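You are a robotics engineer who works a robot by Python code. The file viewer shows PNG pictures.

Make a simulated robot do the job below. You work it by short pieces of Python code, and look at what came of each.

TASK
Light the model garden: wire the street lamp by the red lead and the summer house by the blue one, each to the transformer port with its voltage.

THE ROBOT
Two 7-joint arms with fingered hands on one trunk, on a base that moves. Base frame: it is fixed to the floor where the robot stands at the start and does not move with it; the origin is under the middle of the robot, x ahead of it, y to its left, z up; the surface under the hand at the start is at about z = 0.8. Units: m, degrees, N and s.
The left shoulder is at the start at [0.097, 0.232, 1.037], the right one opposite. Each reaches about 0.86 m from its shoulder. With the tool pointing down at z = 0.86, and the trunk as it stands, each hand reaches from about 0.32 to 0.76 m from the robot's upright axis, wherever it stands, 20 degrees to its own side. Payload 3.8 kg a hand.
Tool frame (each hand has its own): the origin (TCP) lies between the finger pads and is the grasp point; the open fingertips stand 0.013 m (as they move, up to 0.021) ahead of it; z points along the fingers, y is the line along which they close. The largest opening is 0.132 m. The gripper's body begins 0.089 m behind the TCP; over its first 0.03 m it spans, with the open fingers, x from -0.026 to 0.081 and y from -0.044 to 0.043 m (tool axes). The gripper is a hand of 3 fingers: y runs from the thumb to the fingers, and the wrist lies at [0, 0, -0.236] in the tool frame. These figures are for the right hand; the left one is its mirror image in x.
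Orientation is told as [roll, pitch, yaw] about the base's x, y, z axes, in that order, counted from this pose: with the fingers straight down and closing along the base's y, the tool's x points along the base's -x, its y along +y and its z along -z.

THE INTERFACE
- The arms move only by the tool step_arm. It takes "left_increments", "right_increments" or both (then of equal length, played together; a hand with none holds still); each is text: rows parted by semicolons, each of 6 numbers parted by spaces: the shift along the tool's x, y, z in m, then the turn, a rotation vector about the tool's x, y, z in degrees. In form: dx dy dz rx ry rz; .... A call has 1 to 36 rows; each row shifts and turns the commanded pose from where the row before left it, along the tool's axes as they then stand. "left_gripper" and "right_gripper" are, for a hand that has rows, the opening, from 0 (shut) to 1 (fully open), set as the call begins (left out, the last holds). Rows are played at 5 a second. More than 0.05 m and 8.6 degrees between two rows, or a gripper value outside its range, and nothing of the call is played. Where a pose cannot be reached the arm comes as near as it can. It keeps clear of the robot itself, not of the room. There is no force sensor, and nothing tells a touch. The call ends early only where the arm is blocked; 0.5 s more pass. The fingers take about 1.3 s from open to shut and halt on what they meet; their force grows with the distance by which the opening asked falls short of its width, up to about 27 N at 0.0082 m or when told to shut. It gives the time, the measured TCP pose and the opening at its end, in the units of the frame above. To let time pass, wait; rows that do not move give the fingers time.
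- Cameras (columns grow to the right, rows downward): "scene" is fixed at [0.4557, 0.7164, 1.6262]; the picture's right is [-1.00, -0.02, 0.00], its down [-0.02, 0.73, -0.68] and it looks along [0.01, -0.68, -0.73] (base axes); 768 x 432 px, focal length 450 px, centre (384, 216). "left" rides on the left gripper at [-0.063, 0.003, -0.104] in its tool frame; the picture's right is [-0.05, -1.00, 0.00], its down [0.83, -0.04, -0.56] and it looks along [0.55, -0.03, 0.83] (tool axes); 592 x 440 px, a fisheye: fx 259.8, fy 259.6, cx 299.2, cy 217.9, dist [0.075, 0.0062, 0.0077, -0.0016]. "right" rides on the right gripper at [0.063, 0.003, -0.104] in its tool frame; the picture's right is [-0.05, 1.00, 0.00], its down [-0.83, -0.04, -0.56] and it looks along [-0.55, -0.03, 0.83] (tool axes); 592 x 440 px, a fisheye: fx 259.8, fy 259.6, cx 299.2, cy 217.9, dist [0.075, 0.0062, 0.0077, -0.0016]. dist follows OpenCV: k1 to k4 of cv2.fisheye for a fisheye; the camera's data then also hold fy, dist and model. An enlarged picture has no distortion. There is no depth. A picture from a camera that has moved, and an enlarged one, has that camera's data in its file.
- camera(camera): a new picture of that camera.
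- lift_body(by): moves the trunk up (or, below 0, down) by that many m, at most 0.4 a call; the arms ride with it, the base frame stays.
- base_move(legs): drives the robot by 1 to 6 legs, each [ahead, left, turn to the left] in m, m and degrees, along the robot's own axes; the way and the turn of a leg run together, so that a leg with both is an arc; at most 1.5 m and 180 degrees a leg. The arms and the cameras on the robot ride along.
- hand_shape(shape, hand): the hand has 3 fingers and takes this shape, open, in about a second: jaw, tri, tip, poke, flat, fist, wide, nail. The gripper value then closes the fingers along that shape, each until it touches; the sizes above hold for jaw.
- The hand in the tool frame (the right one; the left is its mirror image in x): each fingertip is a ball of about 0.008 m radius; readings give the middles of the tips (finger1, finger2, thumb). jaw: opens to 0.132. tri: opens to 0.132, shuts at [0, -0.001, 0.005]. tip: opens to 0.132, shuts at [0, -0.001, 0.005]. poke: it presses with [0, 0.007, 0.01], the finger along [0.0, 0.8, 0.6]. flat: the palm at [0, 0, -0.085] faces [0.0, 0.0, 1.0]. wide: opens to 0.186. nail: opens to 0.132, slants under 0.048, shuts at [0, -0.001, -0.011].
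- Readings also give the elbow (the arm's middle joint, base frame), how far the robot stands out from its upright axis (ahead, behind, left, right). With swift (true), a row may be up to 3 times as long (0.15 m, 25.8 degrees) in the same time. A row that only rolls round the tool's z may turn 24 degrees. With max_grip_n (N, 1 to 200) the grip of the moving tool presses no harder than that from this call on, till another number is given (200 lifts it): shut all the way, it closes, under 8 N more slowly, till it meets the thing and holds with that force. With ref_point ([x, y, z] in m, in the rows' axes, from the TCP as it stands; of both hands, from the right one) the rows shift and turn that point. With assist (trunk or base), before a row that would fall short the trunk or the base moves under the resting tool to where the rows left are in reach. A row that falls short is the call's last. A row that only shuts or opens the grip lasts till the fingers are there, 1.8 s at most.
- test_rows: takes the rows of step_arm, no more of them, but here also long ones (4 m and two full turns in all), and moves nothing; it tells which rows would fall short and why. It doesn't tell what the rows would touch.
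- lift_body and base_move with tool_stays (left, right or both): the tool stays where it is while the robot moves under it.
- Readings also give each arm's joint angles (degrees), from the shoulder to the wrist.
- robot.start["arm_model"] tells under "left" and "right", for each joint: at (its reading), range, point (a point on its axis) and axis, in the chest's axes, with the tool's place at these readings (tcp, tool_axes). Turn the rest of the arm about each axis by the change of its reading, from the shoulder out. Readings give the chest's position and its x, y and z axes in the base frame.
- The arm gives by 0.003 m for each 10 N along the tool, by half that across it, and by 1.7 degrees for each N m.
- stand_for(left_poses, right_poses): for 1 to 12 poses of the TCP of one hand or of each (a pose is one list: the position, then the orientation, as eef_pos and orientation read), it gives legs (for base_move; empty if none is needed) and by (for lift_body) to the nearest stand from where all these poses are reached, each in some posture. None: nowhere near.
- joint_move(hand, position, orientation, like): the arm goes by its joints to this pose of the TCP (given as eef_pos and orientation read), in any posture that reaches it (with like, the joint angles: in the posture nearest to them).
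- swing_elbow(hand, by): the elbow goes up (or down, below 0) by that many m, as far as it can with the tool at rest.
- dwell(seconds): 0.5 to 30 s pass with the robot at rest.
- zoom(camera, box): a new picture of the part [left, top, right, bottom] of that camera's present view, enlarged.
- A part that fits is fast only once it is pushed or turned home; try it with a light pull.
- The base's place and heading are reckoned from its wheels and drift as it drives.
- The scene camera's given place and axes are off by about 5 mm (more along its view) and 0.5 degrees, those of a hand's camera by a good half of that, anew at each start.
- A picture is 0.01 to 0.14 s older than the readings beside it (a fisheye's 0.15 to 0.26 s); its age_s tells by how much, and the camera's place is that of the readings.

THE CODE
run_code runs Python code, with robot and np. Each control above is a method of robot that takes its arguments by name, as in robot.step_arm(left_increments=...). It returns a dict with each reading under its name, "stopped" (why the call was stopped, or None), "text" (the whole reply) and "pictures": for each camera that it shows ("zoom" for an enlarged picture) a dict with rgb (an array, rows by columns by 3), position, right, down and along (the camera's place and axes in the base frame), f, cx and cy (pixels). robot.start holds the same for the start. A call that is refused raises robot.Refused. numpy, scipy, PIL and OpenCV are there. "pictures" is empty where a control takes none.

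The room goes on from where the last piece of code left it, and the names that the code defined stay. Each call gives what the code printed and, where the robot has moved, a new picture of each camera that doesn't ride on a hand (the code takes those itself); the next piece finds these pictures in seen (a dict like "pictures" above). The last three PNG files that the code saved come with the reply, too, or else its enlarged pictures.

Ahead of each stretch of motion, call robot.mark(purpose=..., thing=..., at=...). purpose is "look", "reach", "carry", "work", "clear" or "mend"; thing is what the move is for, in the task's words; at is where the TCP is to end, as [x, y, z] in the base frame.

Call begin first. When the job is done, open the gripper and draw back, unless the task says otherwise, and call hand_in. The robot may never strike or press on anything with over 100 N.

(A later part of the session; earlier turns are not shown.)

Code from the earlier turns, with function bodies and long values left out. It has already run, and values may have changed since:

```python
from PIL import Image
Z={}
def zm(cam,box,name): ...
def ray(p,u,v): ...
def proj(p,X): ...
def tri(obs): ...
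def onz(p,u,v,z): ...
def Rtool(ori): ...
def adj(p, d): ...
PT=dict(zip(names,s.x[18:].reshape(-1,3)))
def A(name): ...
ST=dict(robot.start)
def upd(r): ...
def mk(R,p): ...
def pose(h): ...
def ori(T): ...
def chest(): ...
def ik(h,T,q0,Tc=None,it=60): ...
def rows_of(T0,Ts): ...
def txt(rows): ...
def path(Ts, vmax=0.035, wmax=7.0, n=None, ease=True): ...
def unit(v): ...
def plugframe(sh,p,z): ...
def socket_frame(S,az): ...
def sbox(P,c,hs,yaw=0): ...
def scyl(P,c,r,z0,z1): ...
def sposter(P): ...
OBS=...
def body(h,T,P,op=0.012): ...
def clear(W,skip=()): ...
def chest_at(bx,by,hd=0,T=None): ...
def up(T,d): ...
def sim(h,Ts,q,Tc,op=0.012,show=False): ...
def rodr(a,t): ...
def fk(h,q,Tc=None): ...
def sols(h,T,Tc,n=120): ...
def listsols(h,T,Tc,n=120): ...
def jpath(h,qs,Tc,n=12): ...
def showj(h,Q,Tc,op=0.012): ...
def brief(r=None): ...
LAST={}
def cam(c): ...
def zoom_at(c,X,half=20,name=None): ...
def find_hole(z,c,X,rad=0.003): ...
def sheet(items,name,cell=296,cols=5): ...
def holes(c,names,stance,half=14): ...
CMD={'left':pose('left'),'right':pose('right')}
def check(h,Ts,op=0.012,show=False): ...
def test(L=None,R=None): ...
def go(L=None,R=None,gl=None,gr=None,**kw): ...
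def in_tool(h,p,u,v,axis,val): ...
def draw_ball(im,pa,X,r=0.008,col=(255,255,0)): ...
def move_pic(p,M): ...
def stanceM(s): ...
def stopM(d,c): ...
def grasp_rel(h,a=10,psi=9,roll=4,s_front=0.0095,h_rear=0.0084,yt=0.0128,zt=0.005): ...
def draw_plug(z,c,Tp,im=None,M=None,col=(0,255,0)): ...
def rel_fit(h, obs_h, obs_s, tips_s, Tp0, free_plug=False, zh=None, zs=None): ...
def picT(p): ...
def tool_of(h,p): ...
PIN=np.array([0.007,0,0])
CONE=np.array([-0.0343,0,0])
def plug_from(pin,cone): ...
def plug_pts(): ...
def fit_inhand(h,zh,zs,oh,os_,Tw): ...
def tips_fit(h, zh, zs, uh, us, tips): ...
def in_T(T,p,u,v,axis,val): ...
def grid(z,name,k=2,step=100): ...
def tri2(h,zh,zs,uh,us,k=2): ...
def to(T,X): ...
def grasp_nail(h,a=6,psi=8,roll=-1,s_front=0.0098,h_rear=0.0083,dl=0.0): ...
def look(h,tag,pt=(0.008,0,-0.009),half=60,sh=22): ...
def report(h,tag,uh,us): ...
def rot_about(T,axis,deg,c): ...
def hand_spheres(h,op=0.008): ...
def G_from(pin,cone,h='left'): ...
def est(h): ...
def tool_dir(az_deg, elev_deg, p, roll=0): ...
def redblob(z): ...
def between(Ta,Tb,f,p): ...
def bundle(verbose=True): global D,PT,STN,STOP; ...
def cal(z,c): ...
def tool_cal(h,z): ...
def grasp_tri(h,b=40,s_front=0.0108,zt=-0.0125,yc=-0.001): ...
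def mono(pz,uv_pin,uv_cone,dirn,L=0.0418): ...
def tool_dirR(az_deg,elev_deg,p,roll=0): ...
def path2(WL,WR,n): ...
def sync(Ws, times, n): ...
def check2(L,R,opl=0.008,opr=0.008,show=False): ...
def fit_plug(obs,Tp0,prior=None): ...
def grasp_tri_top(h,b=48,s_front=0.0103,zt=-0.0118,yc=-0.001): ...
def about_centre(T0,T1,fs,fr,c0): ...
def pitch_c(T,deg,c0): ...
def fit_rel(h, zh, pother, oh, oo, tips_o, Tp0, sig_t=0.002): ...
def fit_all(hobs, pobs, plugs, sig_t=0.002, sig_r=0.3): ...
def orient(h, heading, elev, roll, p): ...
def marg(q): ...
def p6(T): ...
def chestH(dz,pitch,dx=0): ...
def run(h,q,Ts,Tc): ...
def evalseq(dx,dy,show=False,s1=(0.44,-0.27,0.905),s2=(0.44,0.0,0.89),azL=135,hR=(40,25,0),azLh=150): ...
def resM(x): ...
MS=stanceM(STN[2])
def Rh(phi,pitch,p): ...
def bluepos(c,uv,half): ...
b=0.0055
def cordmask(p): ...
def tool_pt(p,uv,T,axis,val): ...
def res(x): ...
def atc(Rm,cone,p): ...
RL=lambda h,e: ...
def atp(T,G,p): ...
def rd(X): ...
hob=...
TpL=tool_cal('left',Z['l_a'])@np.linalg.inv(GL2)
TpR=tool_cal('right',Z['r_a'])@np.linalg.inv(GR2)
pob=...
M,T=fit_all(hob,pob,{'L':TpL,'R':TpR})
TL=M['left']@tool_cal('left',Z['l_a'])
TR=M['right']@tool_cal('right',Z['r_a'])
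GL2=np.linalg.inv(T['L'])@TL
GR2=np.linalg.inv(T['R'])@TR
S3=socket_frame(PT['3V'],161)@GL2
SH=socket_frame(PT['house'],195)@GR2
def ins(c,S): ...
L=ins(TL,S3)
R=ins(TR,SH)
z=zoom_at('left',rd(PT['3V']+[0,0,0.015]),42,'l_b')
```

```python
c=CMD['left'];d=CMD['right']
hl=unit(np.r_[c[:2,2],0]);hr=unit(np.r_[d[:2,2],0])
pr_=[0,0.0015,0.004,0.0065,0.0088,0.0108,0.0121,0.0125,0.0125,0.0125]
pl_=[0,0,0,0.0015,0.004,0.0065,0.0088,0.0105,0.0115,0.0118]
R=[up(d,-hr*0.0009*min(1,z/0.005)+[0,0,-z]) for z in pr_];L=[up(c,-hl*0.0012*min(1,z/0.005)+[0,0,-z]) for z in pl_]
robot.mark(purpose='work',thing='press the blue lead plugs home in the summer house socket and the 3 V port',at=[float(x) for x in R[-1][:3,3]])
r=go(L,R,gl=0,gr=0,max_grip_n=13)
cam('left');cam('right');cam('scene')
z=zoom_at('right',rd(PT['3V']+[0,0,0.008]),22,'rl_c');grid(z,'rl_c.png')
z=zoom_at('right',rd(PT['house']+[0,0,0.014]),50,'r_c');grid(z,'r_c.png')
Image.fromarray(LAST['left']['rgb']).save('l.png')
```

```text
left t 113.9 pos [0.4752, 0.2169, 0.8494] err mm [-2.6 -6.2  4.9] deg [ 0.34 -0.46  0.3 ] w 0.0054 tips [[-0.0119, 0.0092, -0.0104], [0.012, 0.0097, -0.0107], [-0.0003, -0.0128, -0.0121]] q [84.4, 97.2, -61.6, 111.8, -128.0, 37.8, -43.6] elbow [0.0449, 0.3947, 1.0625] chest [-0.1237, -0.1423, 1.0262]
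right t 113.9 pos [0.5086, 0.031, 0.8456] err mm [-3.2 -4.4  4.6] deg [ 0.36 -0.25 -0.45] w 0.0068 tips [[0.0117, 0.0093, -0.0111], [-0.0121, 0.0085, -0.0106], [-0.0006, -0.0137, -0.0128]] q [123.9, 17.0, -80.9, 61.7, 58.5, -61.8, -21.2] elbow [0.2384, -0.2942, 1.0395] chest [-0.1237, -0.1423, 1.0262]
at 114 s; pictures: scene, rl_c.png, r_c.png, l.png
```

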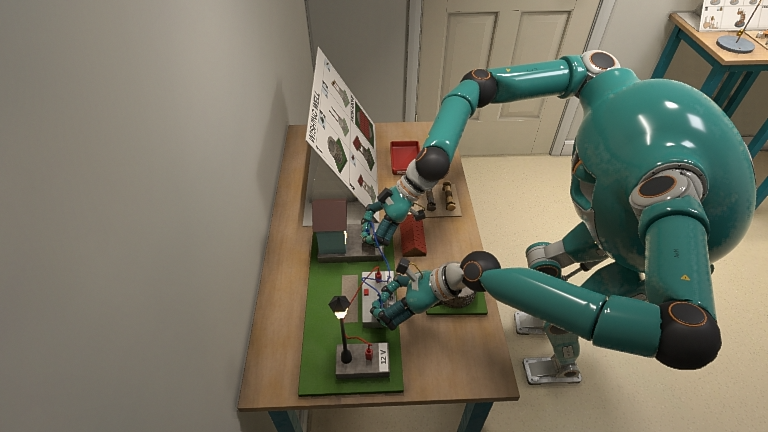

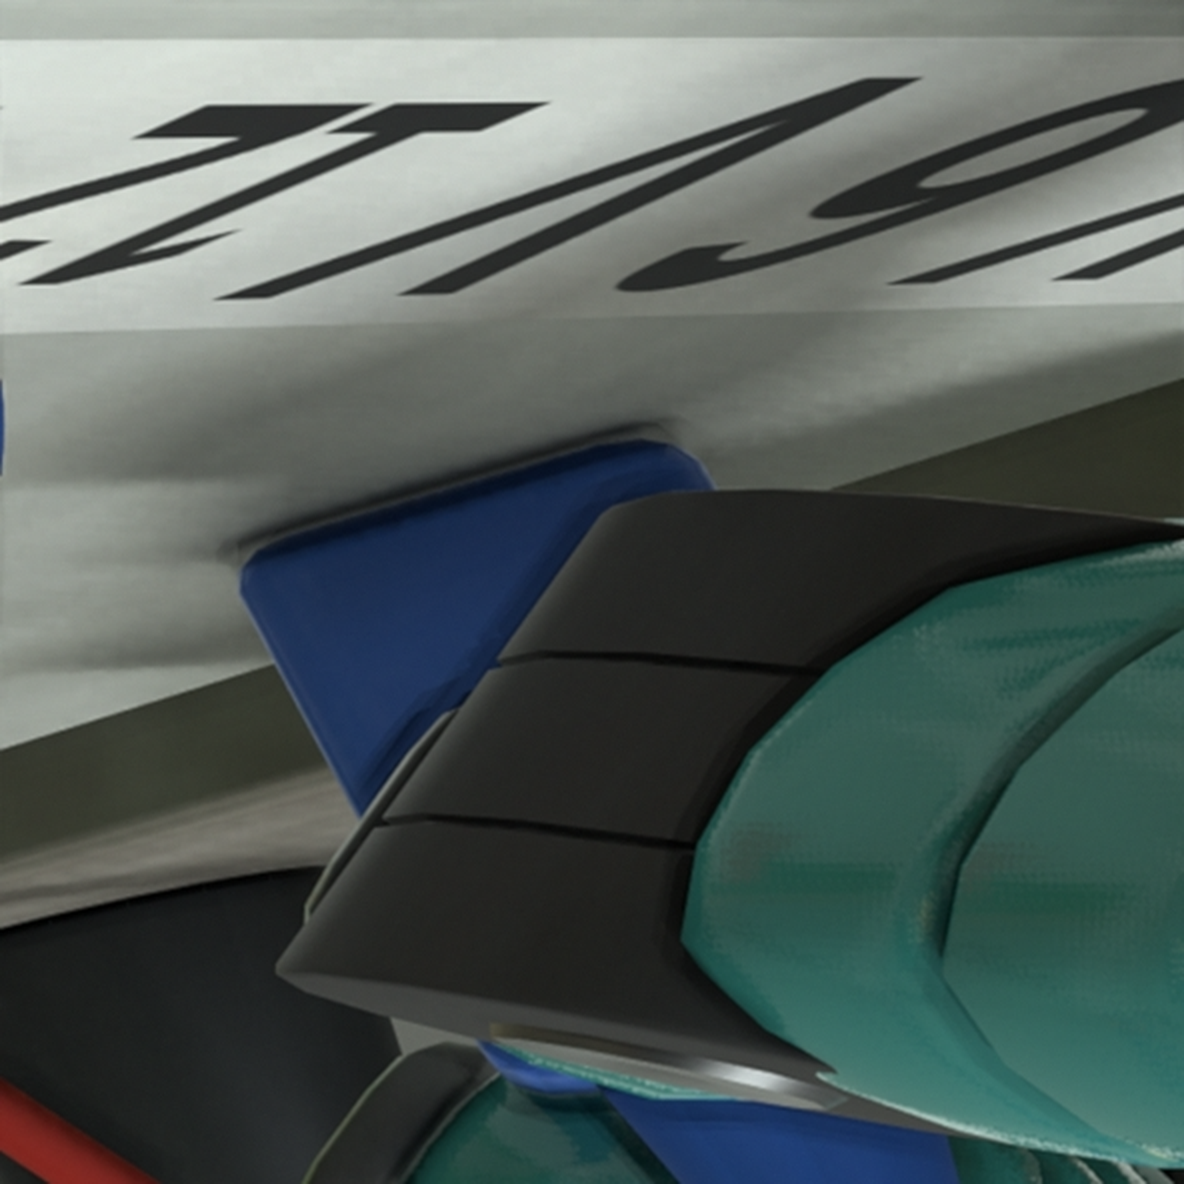

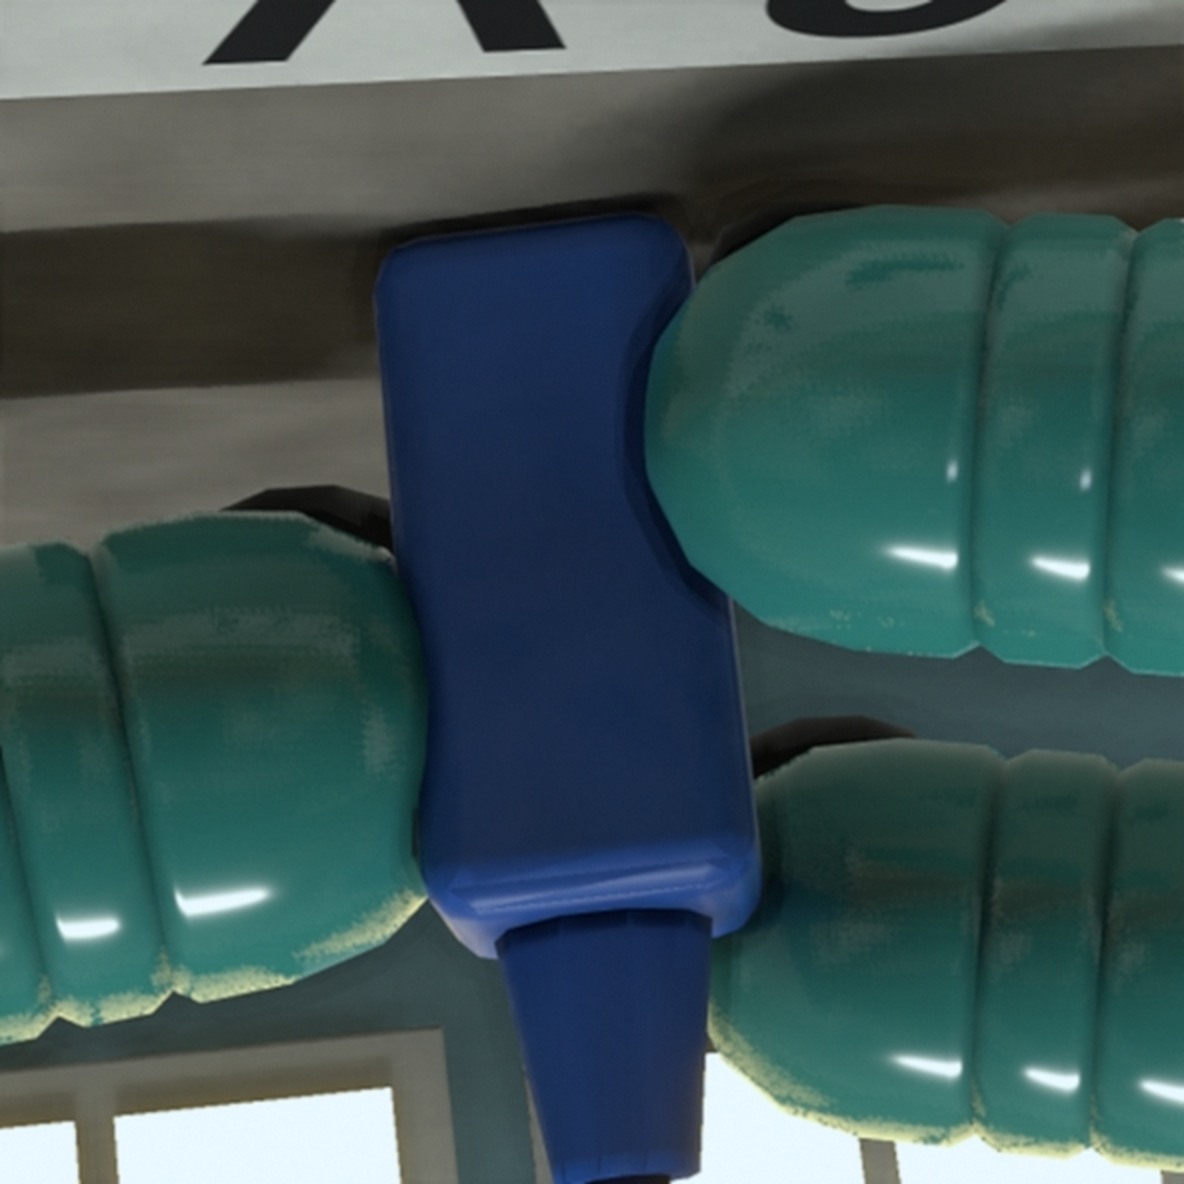

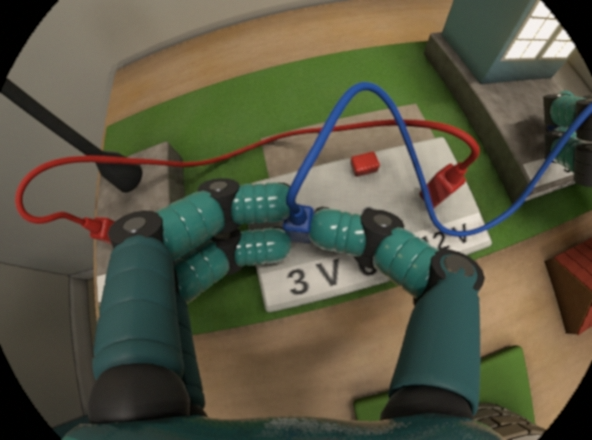

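```python
c=CMD['left'];d=CMD['right']
zs_=[0.002,0.0045,0.0062,0.007]
L=[up(c,hl*0.0009*min(1,z/0.006)+[0,0,z]) for z in zs_];R=[up(d,hr*0.0007*min(1,z/0.006)+[0,0,z]) for z in zs_]
robot.mark(purpose='work',thing='light pull on both blue lead plugs',at=[float(x) for x in R[-1][:3,3]])
r=go(L,R,max_grip_n=9)
cam('left');cam('right');cam('scene')
z=zoom_at('right',rd(PT['3V']+[0,0,0.008]),22,'rl_d');grid(z,'rl_d.png')
z=zoom_at('right',rd(PT['house']+[0,0,0.014]),50,'r_d');grid(z,'r_d.png')
z=zoom_at('scene',[0.485,0.13,0.88],48,'s_ov');grid(z,'s_ov.png')
```

```text
left t 115.0 pos [0.4753, 0.2171, 0.8497] err mm [-3.4 -5.9 -1.8] deg [ 0.38 -0.04  0.44] w 0.0053 tips [[-0.0119, 0.0092, -0.0104], [0.0118, 0.0098, -0.0093], [-0.0003, -0.0128, -0.0121]] q [84.6, 97.2, -61.6, 111.7, -127.1, 38.2, -44.2] elbow [0.0468, 0.39, 1.0646] chest [-0.1227, -0.1432, 1.0253]
right t 115.0 pos [0.5093, 0.0288, 0.8449] err mm [-3.2 -6.9 -3.1] deg [ 0.22  0.13 -0.51] w 0.0064 tips [[0.0117, 0.0093, -0.0111], [-0.0121, 0.0085, -0.0106], [0.0006, -0.0153, -0.0122]] q [124.6, 17.1, -82.1, 61.7, 59.7, -61.3, -20.9] elbow [0.234, -0.2945, 1.0443] chest [-0.1227, -0.1432, 1.0253]
at 115 s; pictures: scene, rl_d.png, r_d.png, s_ov.png
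```

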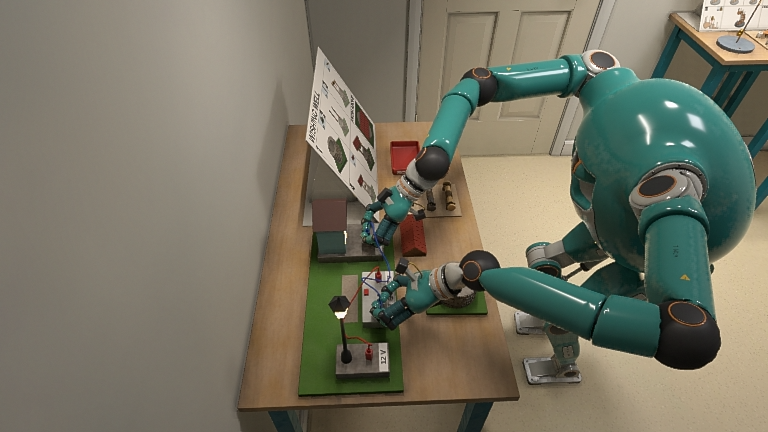

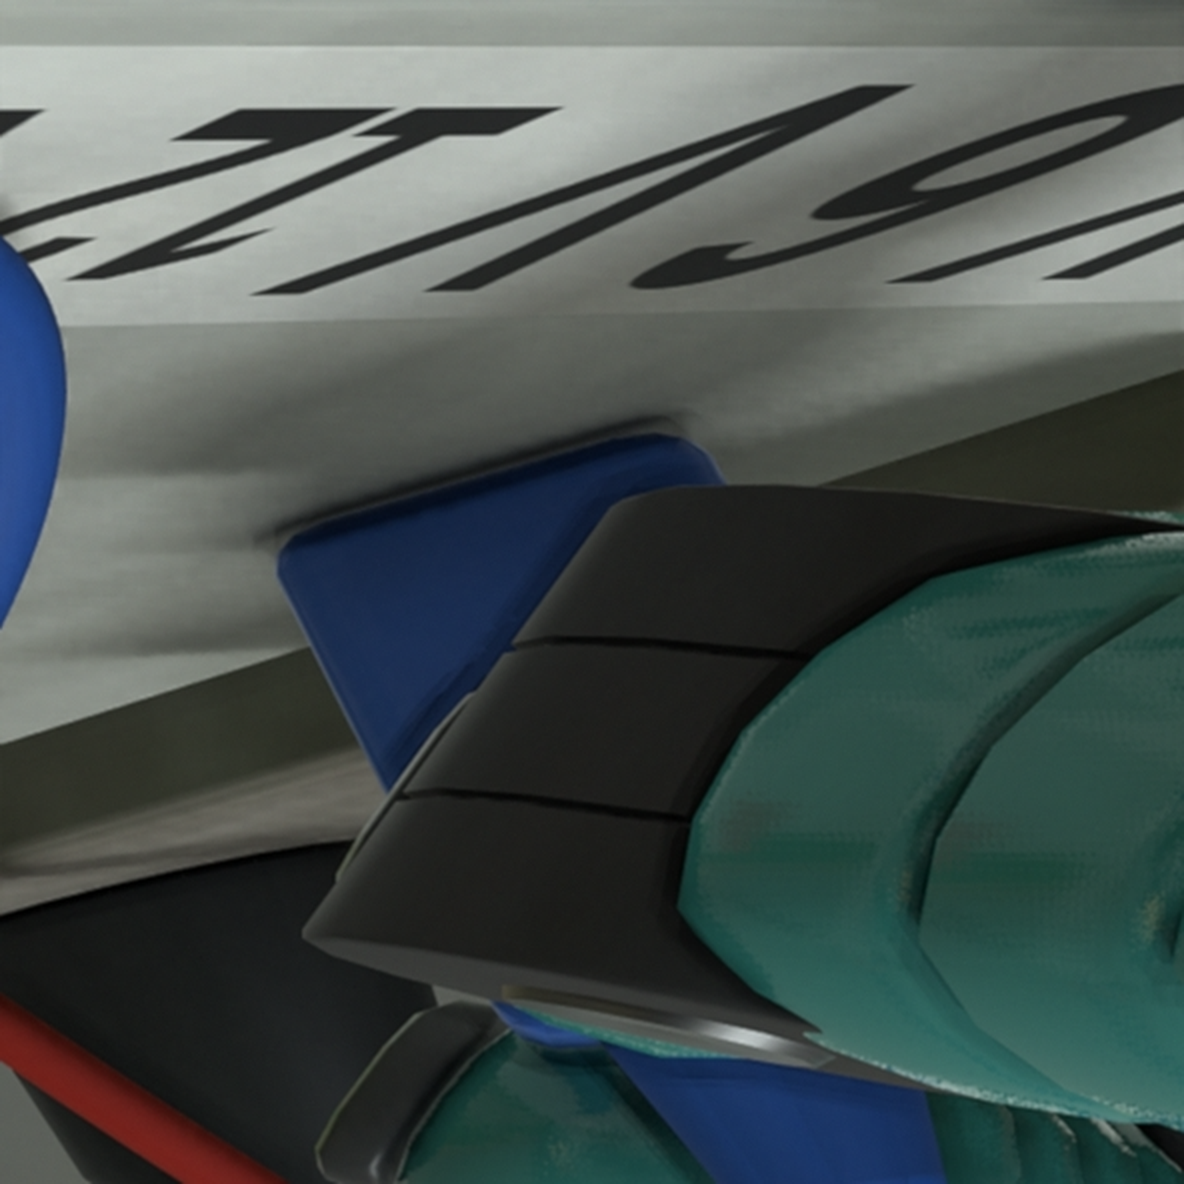

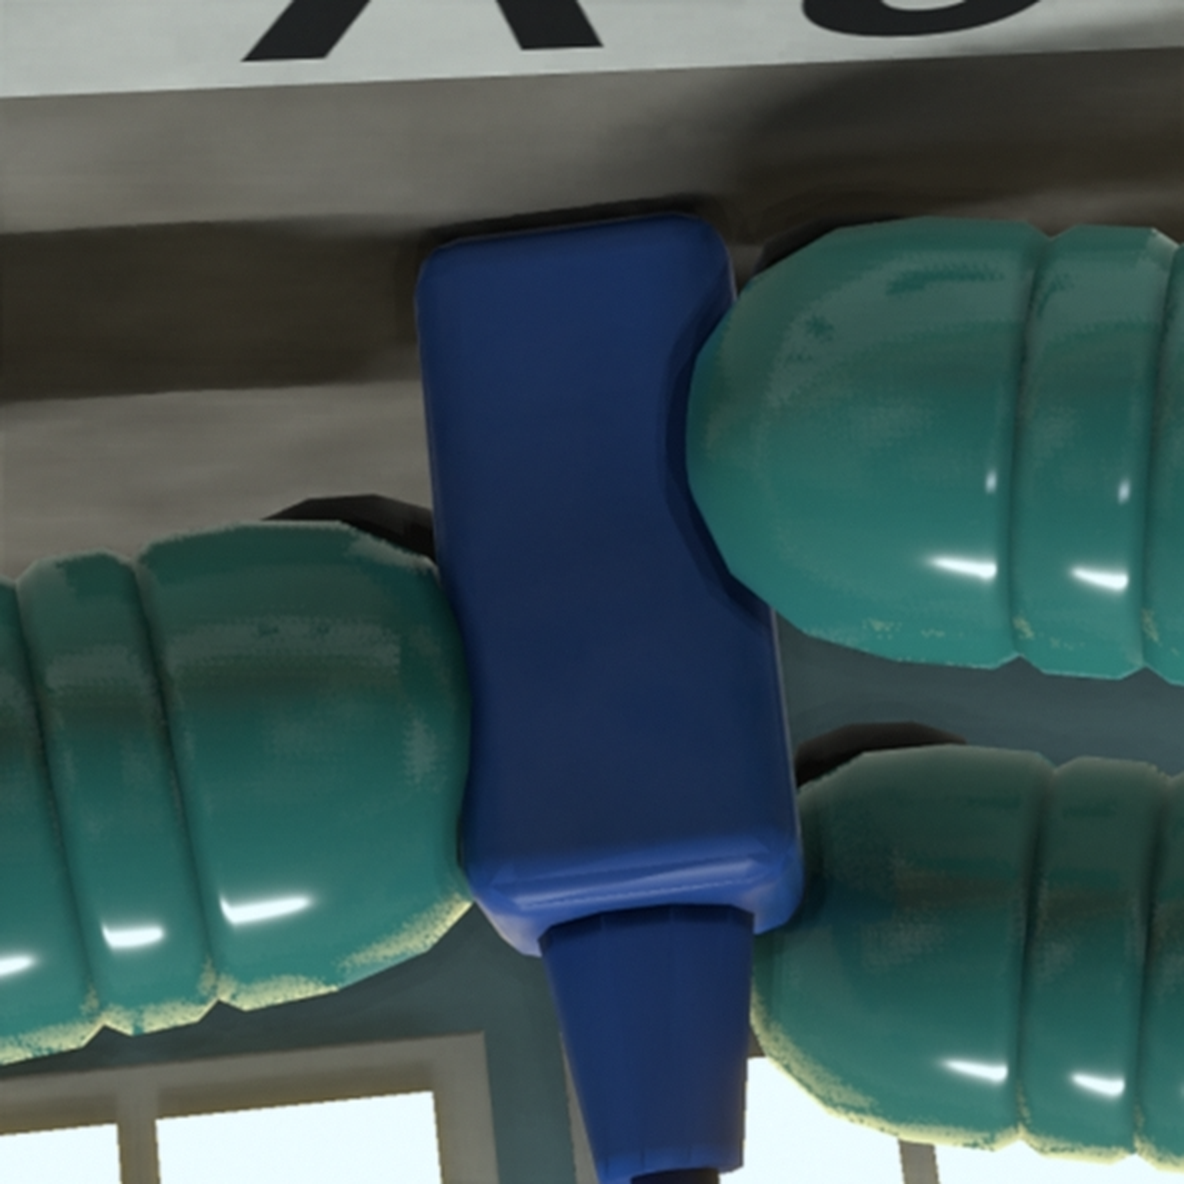

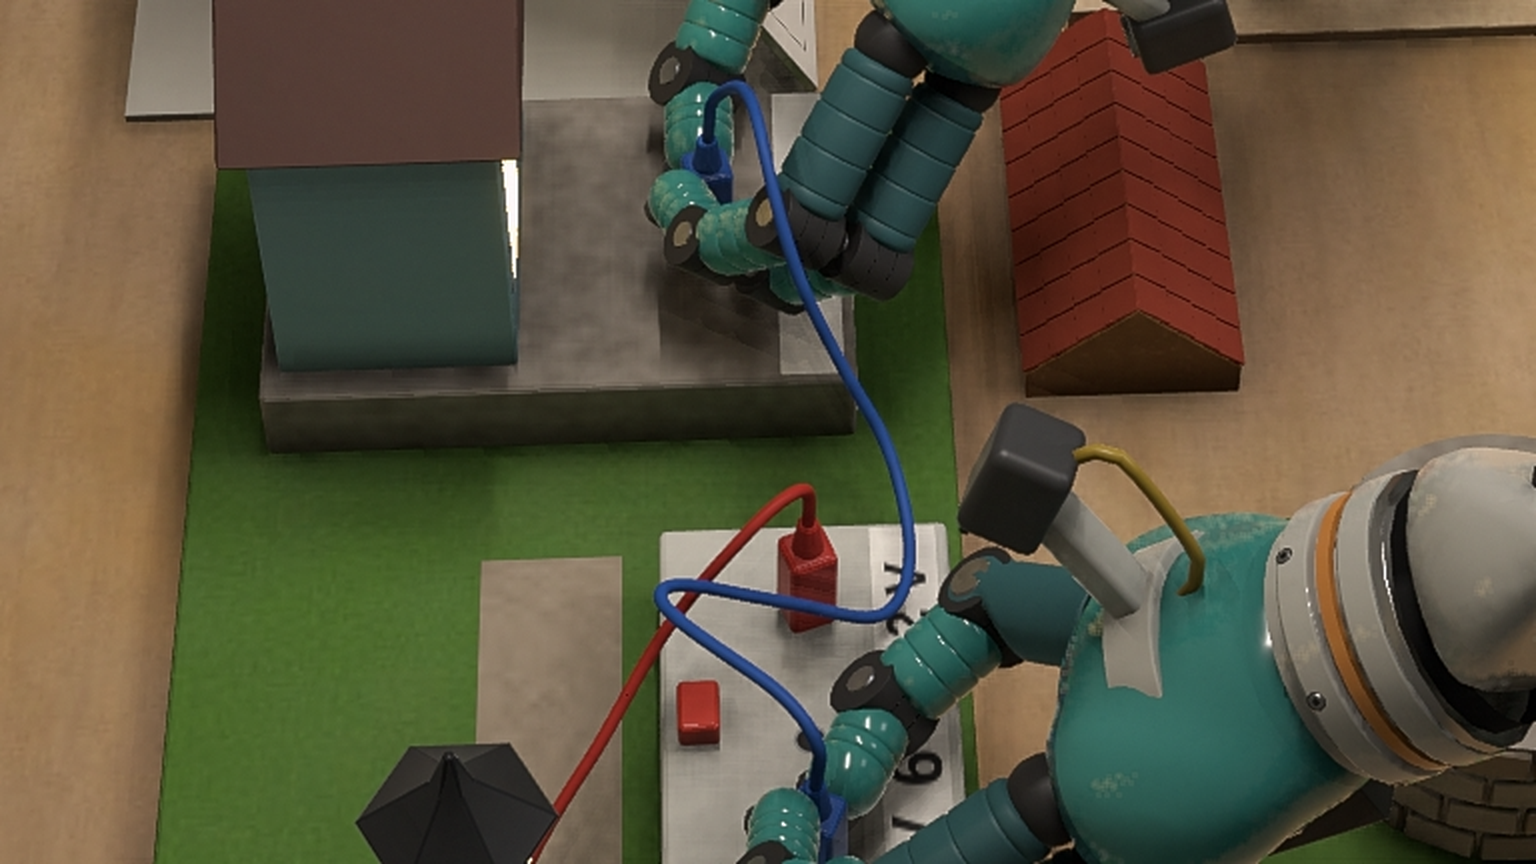

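```python
c=CMD['left'];d=CMD['right']
Lw=[c,up(c,-hl*0.022+[0,0,0.012]),up(c,-hl*0.048+[0,0,0.03]),up(c,-hl*0.07+[0,0,0.052])]
Rw=[d,up(d,-hr*0.025+[0,0,0.006]),up(d,-hr*0.055+[0,0,0.014]),up(d,-hr*0.078+[0,0,0.03])]
Lr,Rr=sync([Lw,Rw],[0,1,2,3],8)
L=[up(c,-0.0005),up(c,-0.0005)]+Lr;R=[up(d,-0.0005),up(d,-0.0005)]+Rr
Tc=MS@chest();check2(L,R,0.024,0.024)
q=np.array(ST['right_joint angles'])
for T_ in R[2::2]+[R[-1]]:
    q,e,P=ik('right',T_,q,Tc);W=np.concatenate(body('right',T_,P,0.024));print(T_[:3,3].round(3),{k:round(float((f(W[:,:3])-W[:,3]).min()),3) for k,f in OBS.items() if (f(W[:,:3])-W[:,3]).min()<0.03})
if test(L,R):
    robot.mark(purpose='clear',thing='blue lead plugs',at=[float(x) for x in R[-1][:3,3]])
    r=go(L,R,gl=0.18,gr=0.18)
    cam('left');cam('right');cam('scene')
    Image.fromarray(LAST['left']['rgb']).save('l.png');Image.fromarray(LAST['right']['rgb']).save('r.png')
    z=zoom_at('scene',[0.485,0.16,0.88],75,'s_ov');grid(z,'s_ov.png')
```

```text
min gap between arms 0.074 TCP distance max 0.226
left n 10 sim [  85.  113.  -60.  124. -118.   35.  -46.] 0.0001 [-0.0262  0.398   1.1187] {'fing': ('redplug', 0.021), 'hand': ('well', 0.045), 'arm': ('well', 0.106)}
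  step max 0.014 0.0
right n 10 sim [127.  26. -81.  85.  58. -71.  -9.] 0.0 [ 0.2424 -0.3397  1.0736] {'fing': ('poster', 0.011), 'hand': ('roof', 0.031), 'arm': ('posts', 0.092)}
  step max 0.014 0.0
[0.508 0.034 0.849] {'housebase': 0.004, 'house': 0.029, 'poster': 0.013}
[0.487 0.026 0.854] {'housebase': 0.009, 'poster': 0.023}
[0.462 0.017 0.861] {'housebase': 0.021, 'roof': 0.024}
[0.443 0.01  0.875] {}
[0.439 0.009 0.878] {}
['every row is in reach']
left t 118.4 pos [0.4049, 0.2262, 0.9045] err mm [-4.3 -5.1  1. ] deg [ 0.44 -0.07  0.52] w 0.0228 tips [[-0.0122, 0.0206, -0.0107], [0.0121, 0.02, -0.0093], [-0.0007, -0.0205, -0.012]] q [84.4, 113.2, -58.1, 125.4, -119.1, 37.1, -43.6] elbow [-0.0271, 0.3979, 1.1171] chest [-0.1229, -0.1415, 1.0247]
right t 118.4 pos [0.4347, 0.0034, 0.8757] err mm [-4.6 -5.3 -2.3] deg [ 0.42 -0.14 -0.48] w 0.0234 tips [[0.0123, 0.0195, -0.0104], [-0.0124, 0.0194, -0.0107], [-0.0001, -0.0206, -0.0122]] q [127.4, 27.3, -81.7, 87.4, 57.7, -71.0, -6.8] elbow [0.243, -0.3467, 1.0727] chest [-0.1229, -0.1415, 1.0247]
at 118 s; pictures: scene, l.png, r.png, s_ov.png
```

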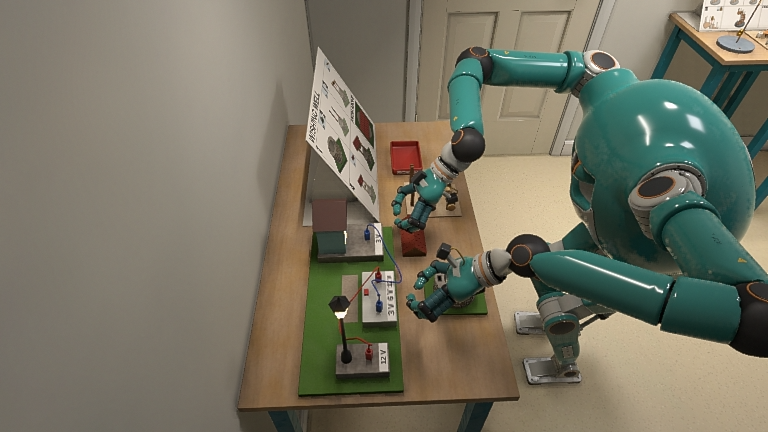

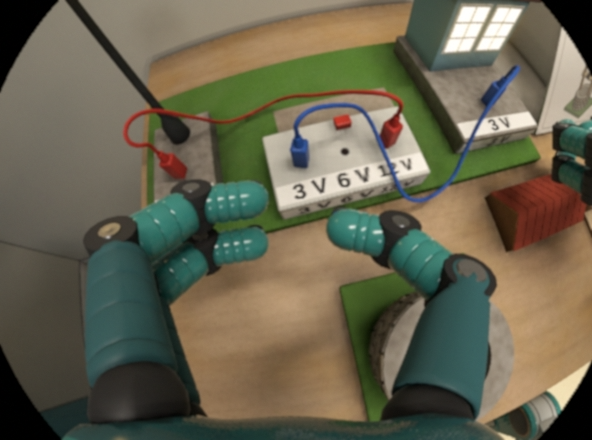

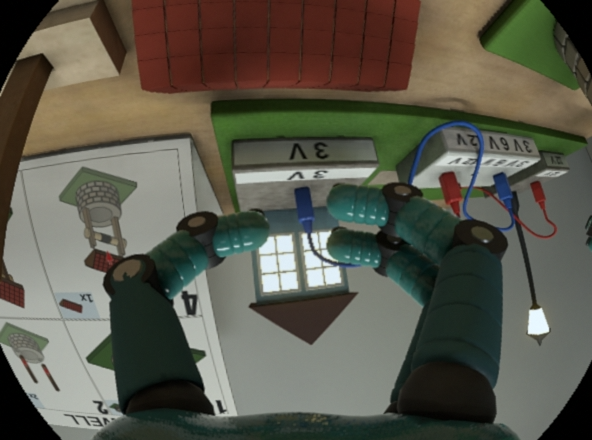

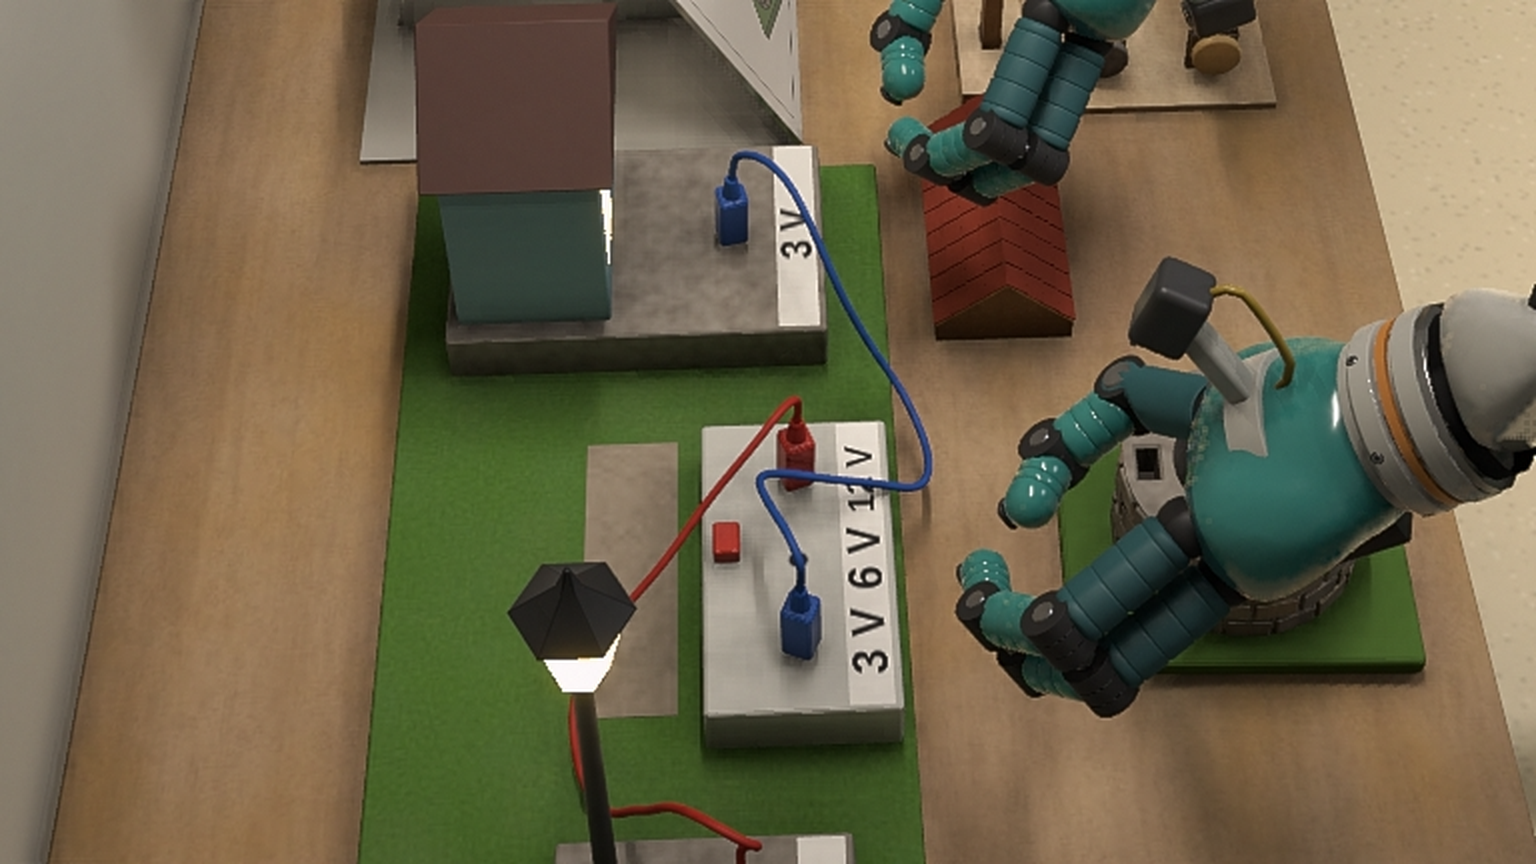

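```python
its=[]
for n in('lamp','3V','12V','house'):
    z=zoom_at('right',rd(PT[n]+[0,0,0.012]),24);its.append((z,None))
sheet(its,'seats.png',cell=440,cols=4)
c=CMD['left'];d=CMD['right']
L=path([c,up(c,[-0.015,0.008,0.07])],n=6);R=path([d,up(d,[-0.035,0.0,0.1])],n=6)
check2(L,R,0.05,0.05)
if test(L,R):
    robot.mark(purpose='clear',thing='model garden',at=[float(x) for x in R[-1][:3,3]])
    r=go(L,R,gl=0.45,gr=0.45)
    cam('left');cam('right');cam('scene')
    Image.fromarray(LAST['right']['rgb']).save('r.png')
    z=zm('scene',[230,100,560,410],'s_end');grid(z,'s_end.png')
```

```text
min gap between arms 0.083 TCP distance max 0.231
left n 6 sim [ 89. 119. -53. 123. -99.  41. -59.] 0.0 [-0.0548  0.3958  1.1386] {'fing': ('well', 0.047), 'hand': ('well', 0.084), 'arm': ('well', 0.175)}
  step max 0.015 0.0
right n 6 sim [137.  29. -75.  89.  68. -79. -10.] 0.0 [ 0.2302 -0.3422  1.1315] {'fing': ('posts', 0.023), 'hand': ('posts', 0.059), 'arm': ('posts', 0.15)}
  step max 0.022 0.0
['every row is in reach']
left t 120.1 pos [0.3902, 0.2322, 0.9721] err mm [-4.  -7.1 -1.4] deg [ 0.38 -0.04  0.44] w 0.0583 tips [[-0.0127, 0.0366, -0.0037], [0.0122, 0.0364, -0.0027], [-0.0002, -0.0394, -0.0043]] q [88.4, 119.1, -52.1, 124.8, -101.5, 41.3, -55.7] elbow [-0.0543, 0.394, 1.1399] chest [-0.123, -0.1414, 1.0252]
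right t 120.1 pos [0.4003, 0.0033, 0.9748] err mm [-4.  -5.4 -3.2] deg [ 0.33 -0.06 -0.45] w 0.0584 tips [[0.0118, 0.0379, -0.0034], [-0.0118, 0.0379, -0.0024], [0.0002, -0.0389, -0.0041]] q [136.2, 29.9, -75.4, 91.0, 67.0, -79.5, -8.3] elbow [0.2295, -0.3487, 1.1295] chest [-0.123, -0.1414, 1.0252]
at 120 s; pictures: scene, seats.png, r.png, s_end.png
```

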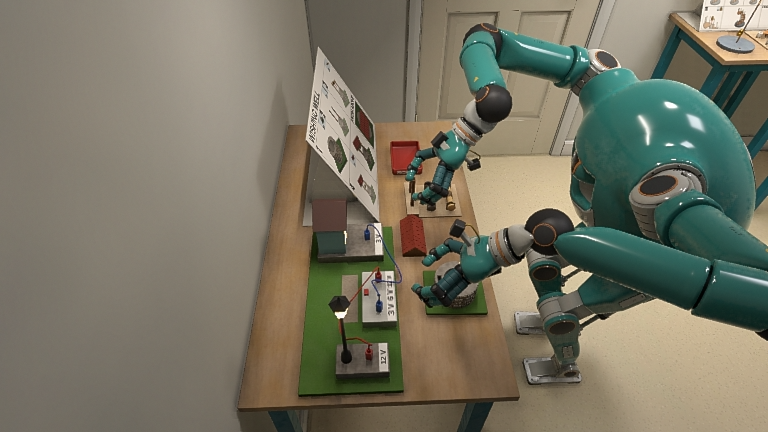

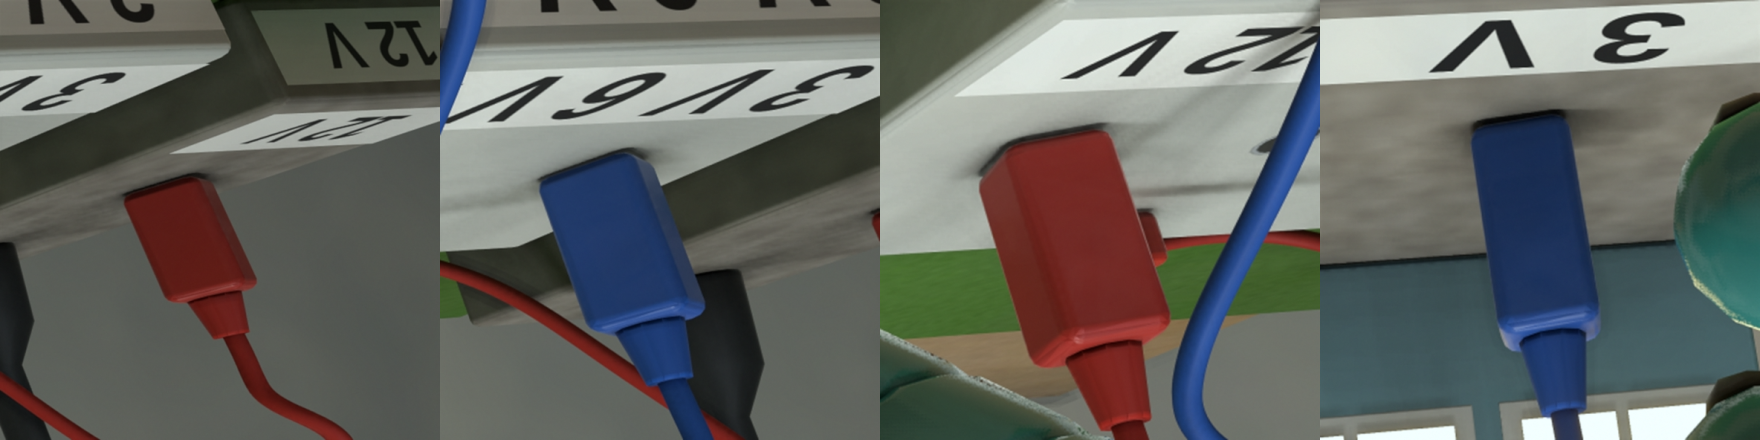

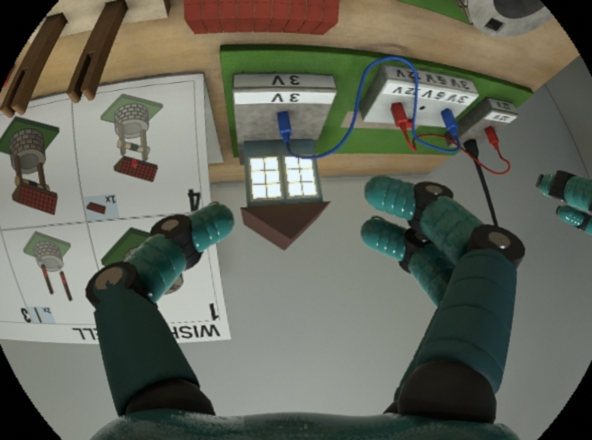

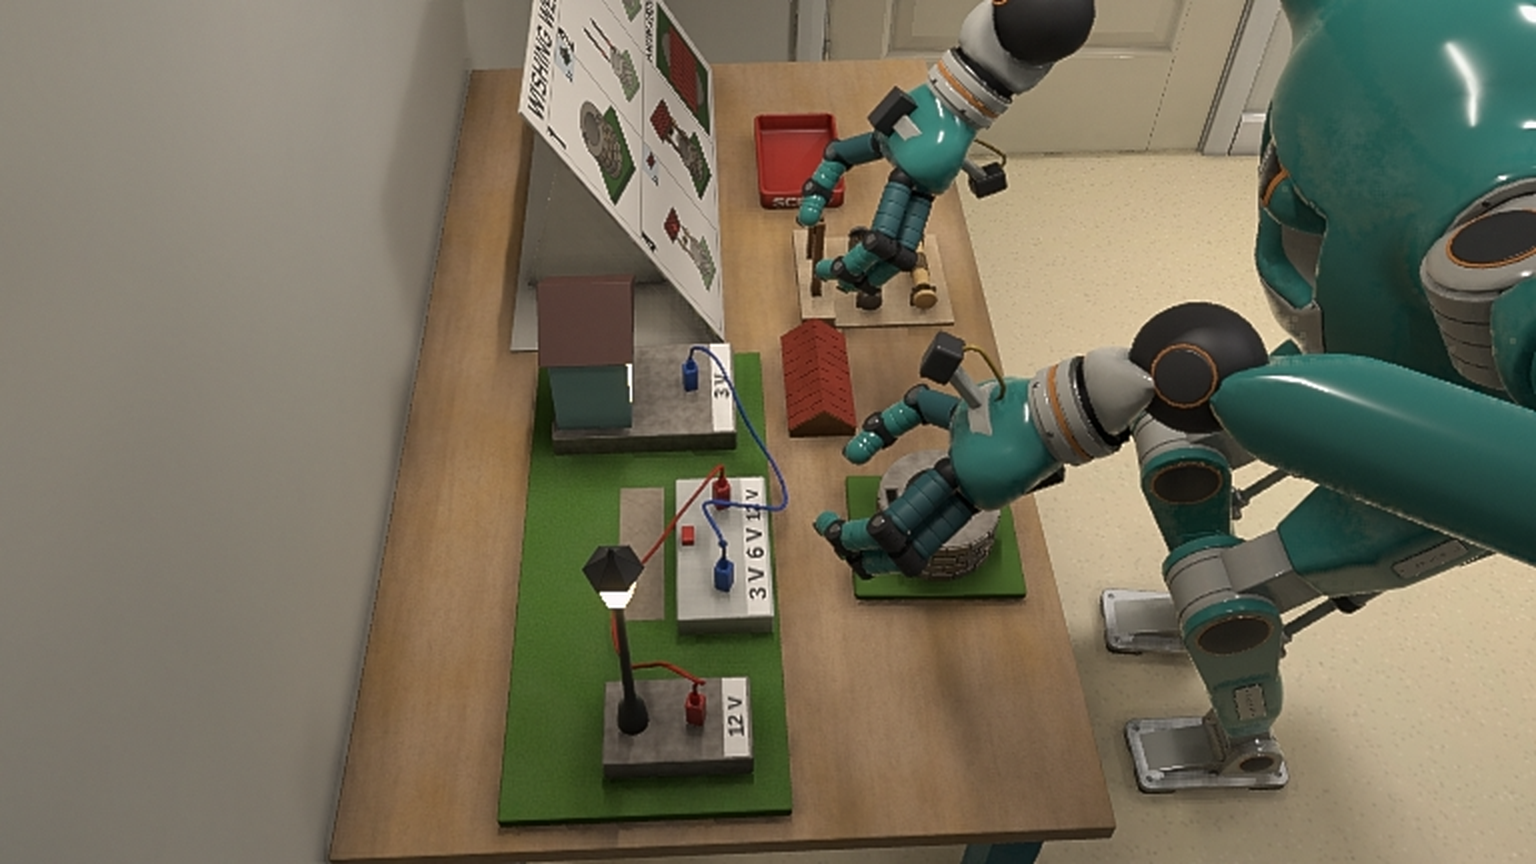

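```python
a=robot.start['pictures']['scene']['rgb'][40:420,230:530];b_=cam('scene')['rgb'][40:420,230:530]
im=np.concatenate([a,b_],1);Image.fromarray(im).resize((im.shape[1]*2,im.shape[0]*2),Image.LANCZOS).save('cmp.png')
```

```text
at 120 s; pictures: cmp.png
```

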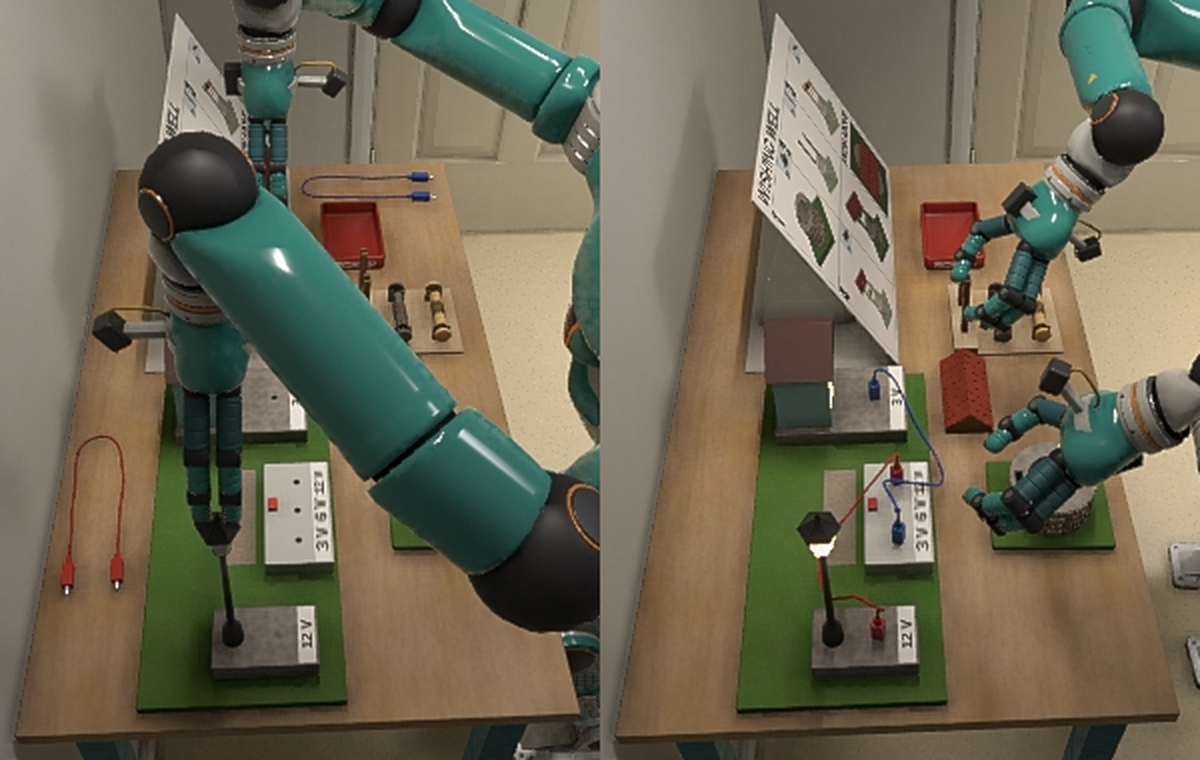

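Request:
hand_in()

```text
Handed in.
```

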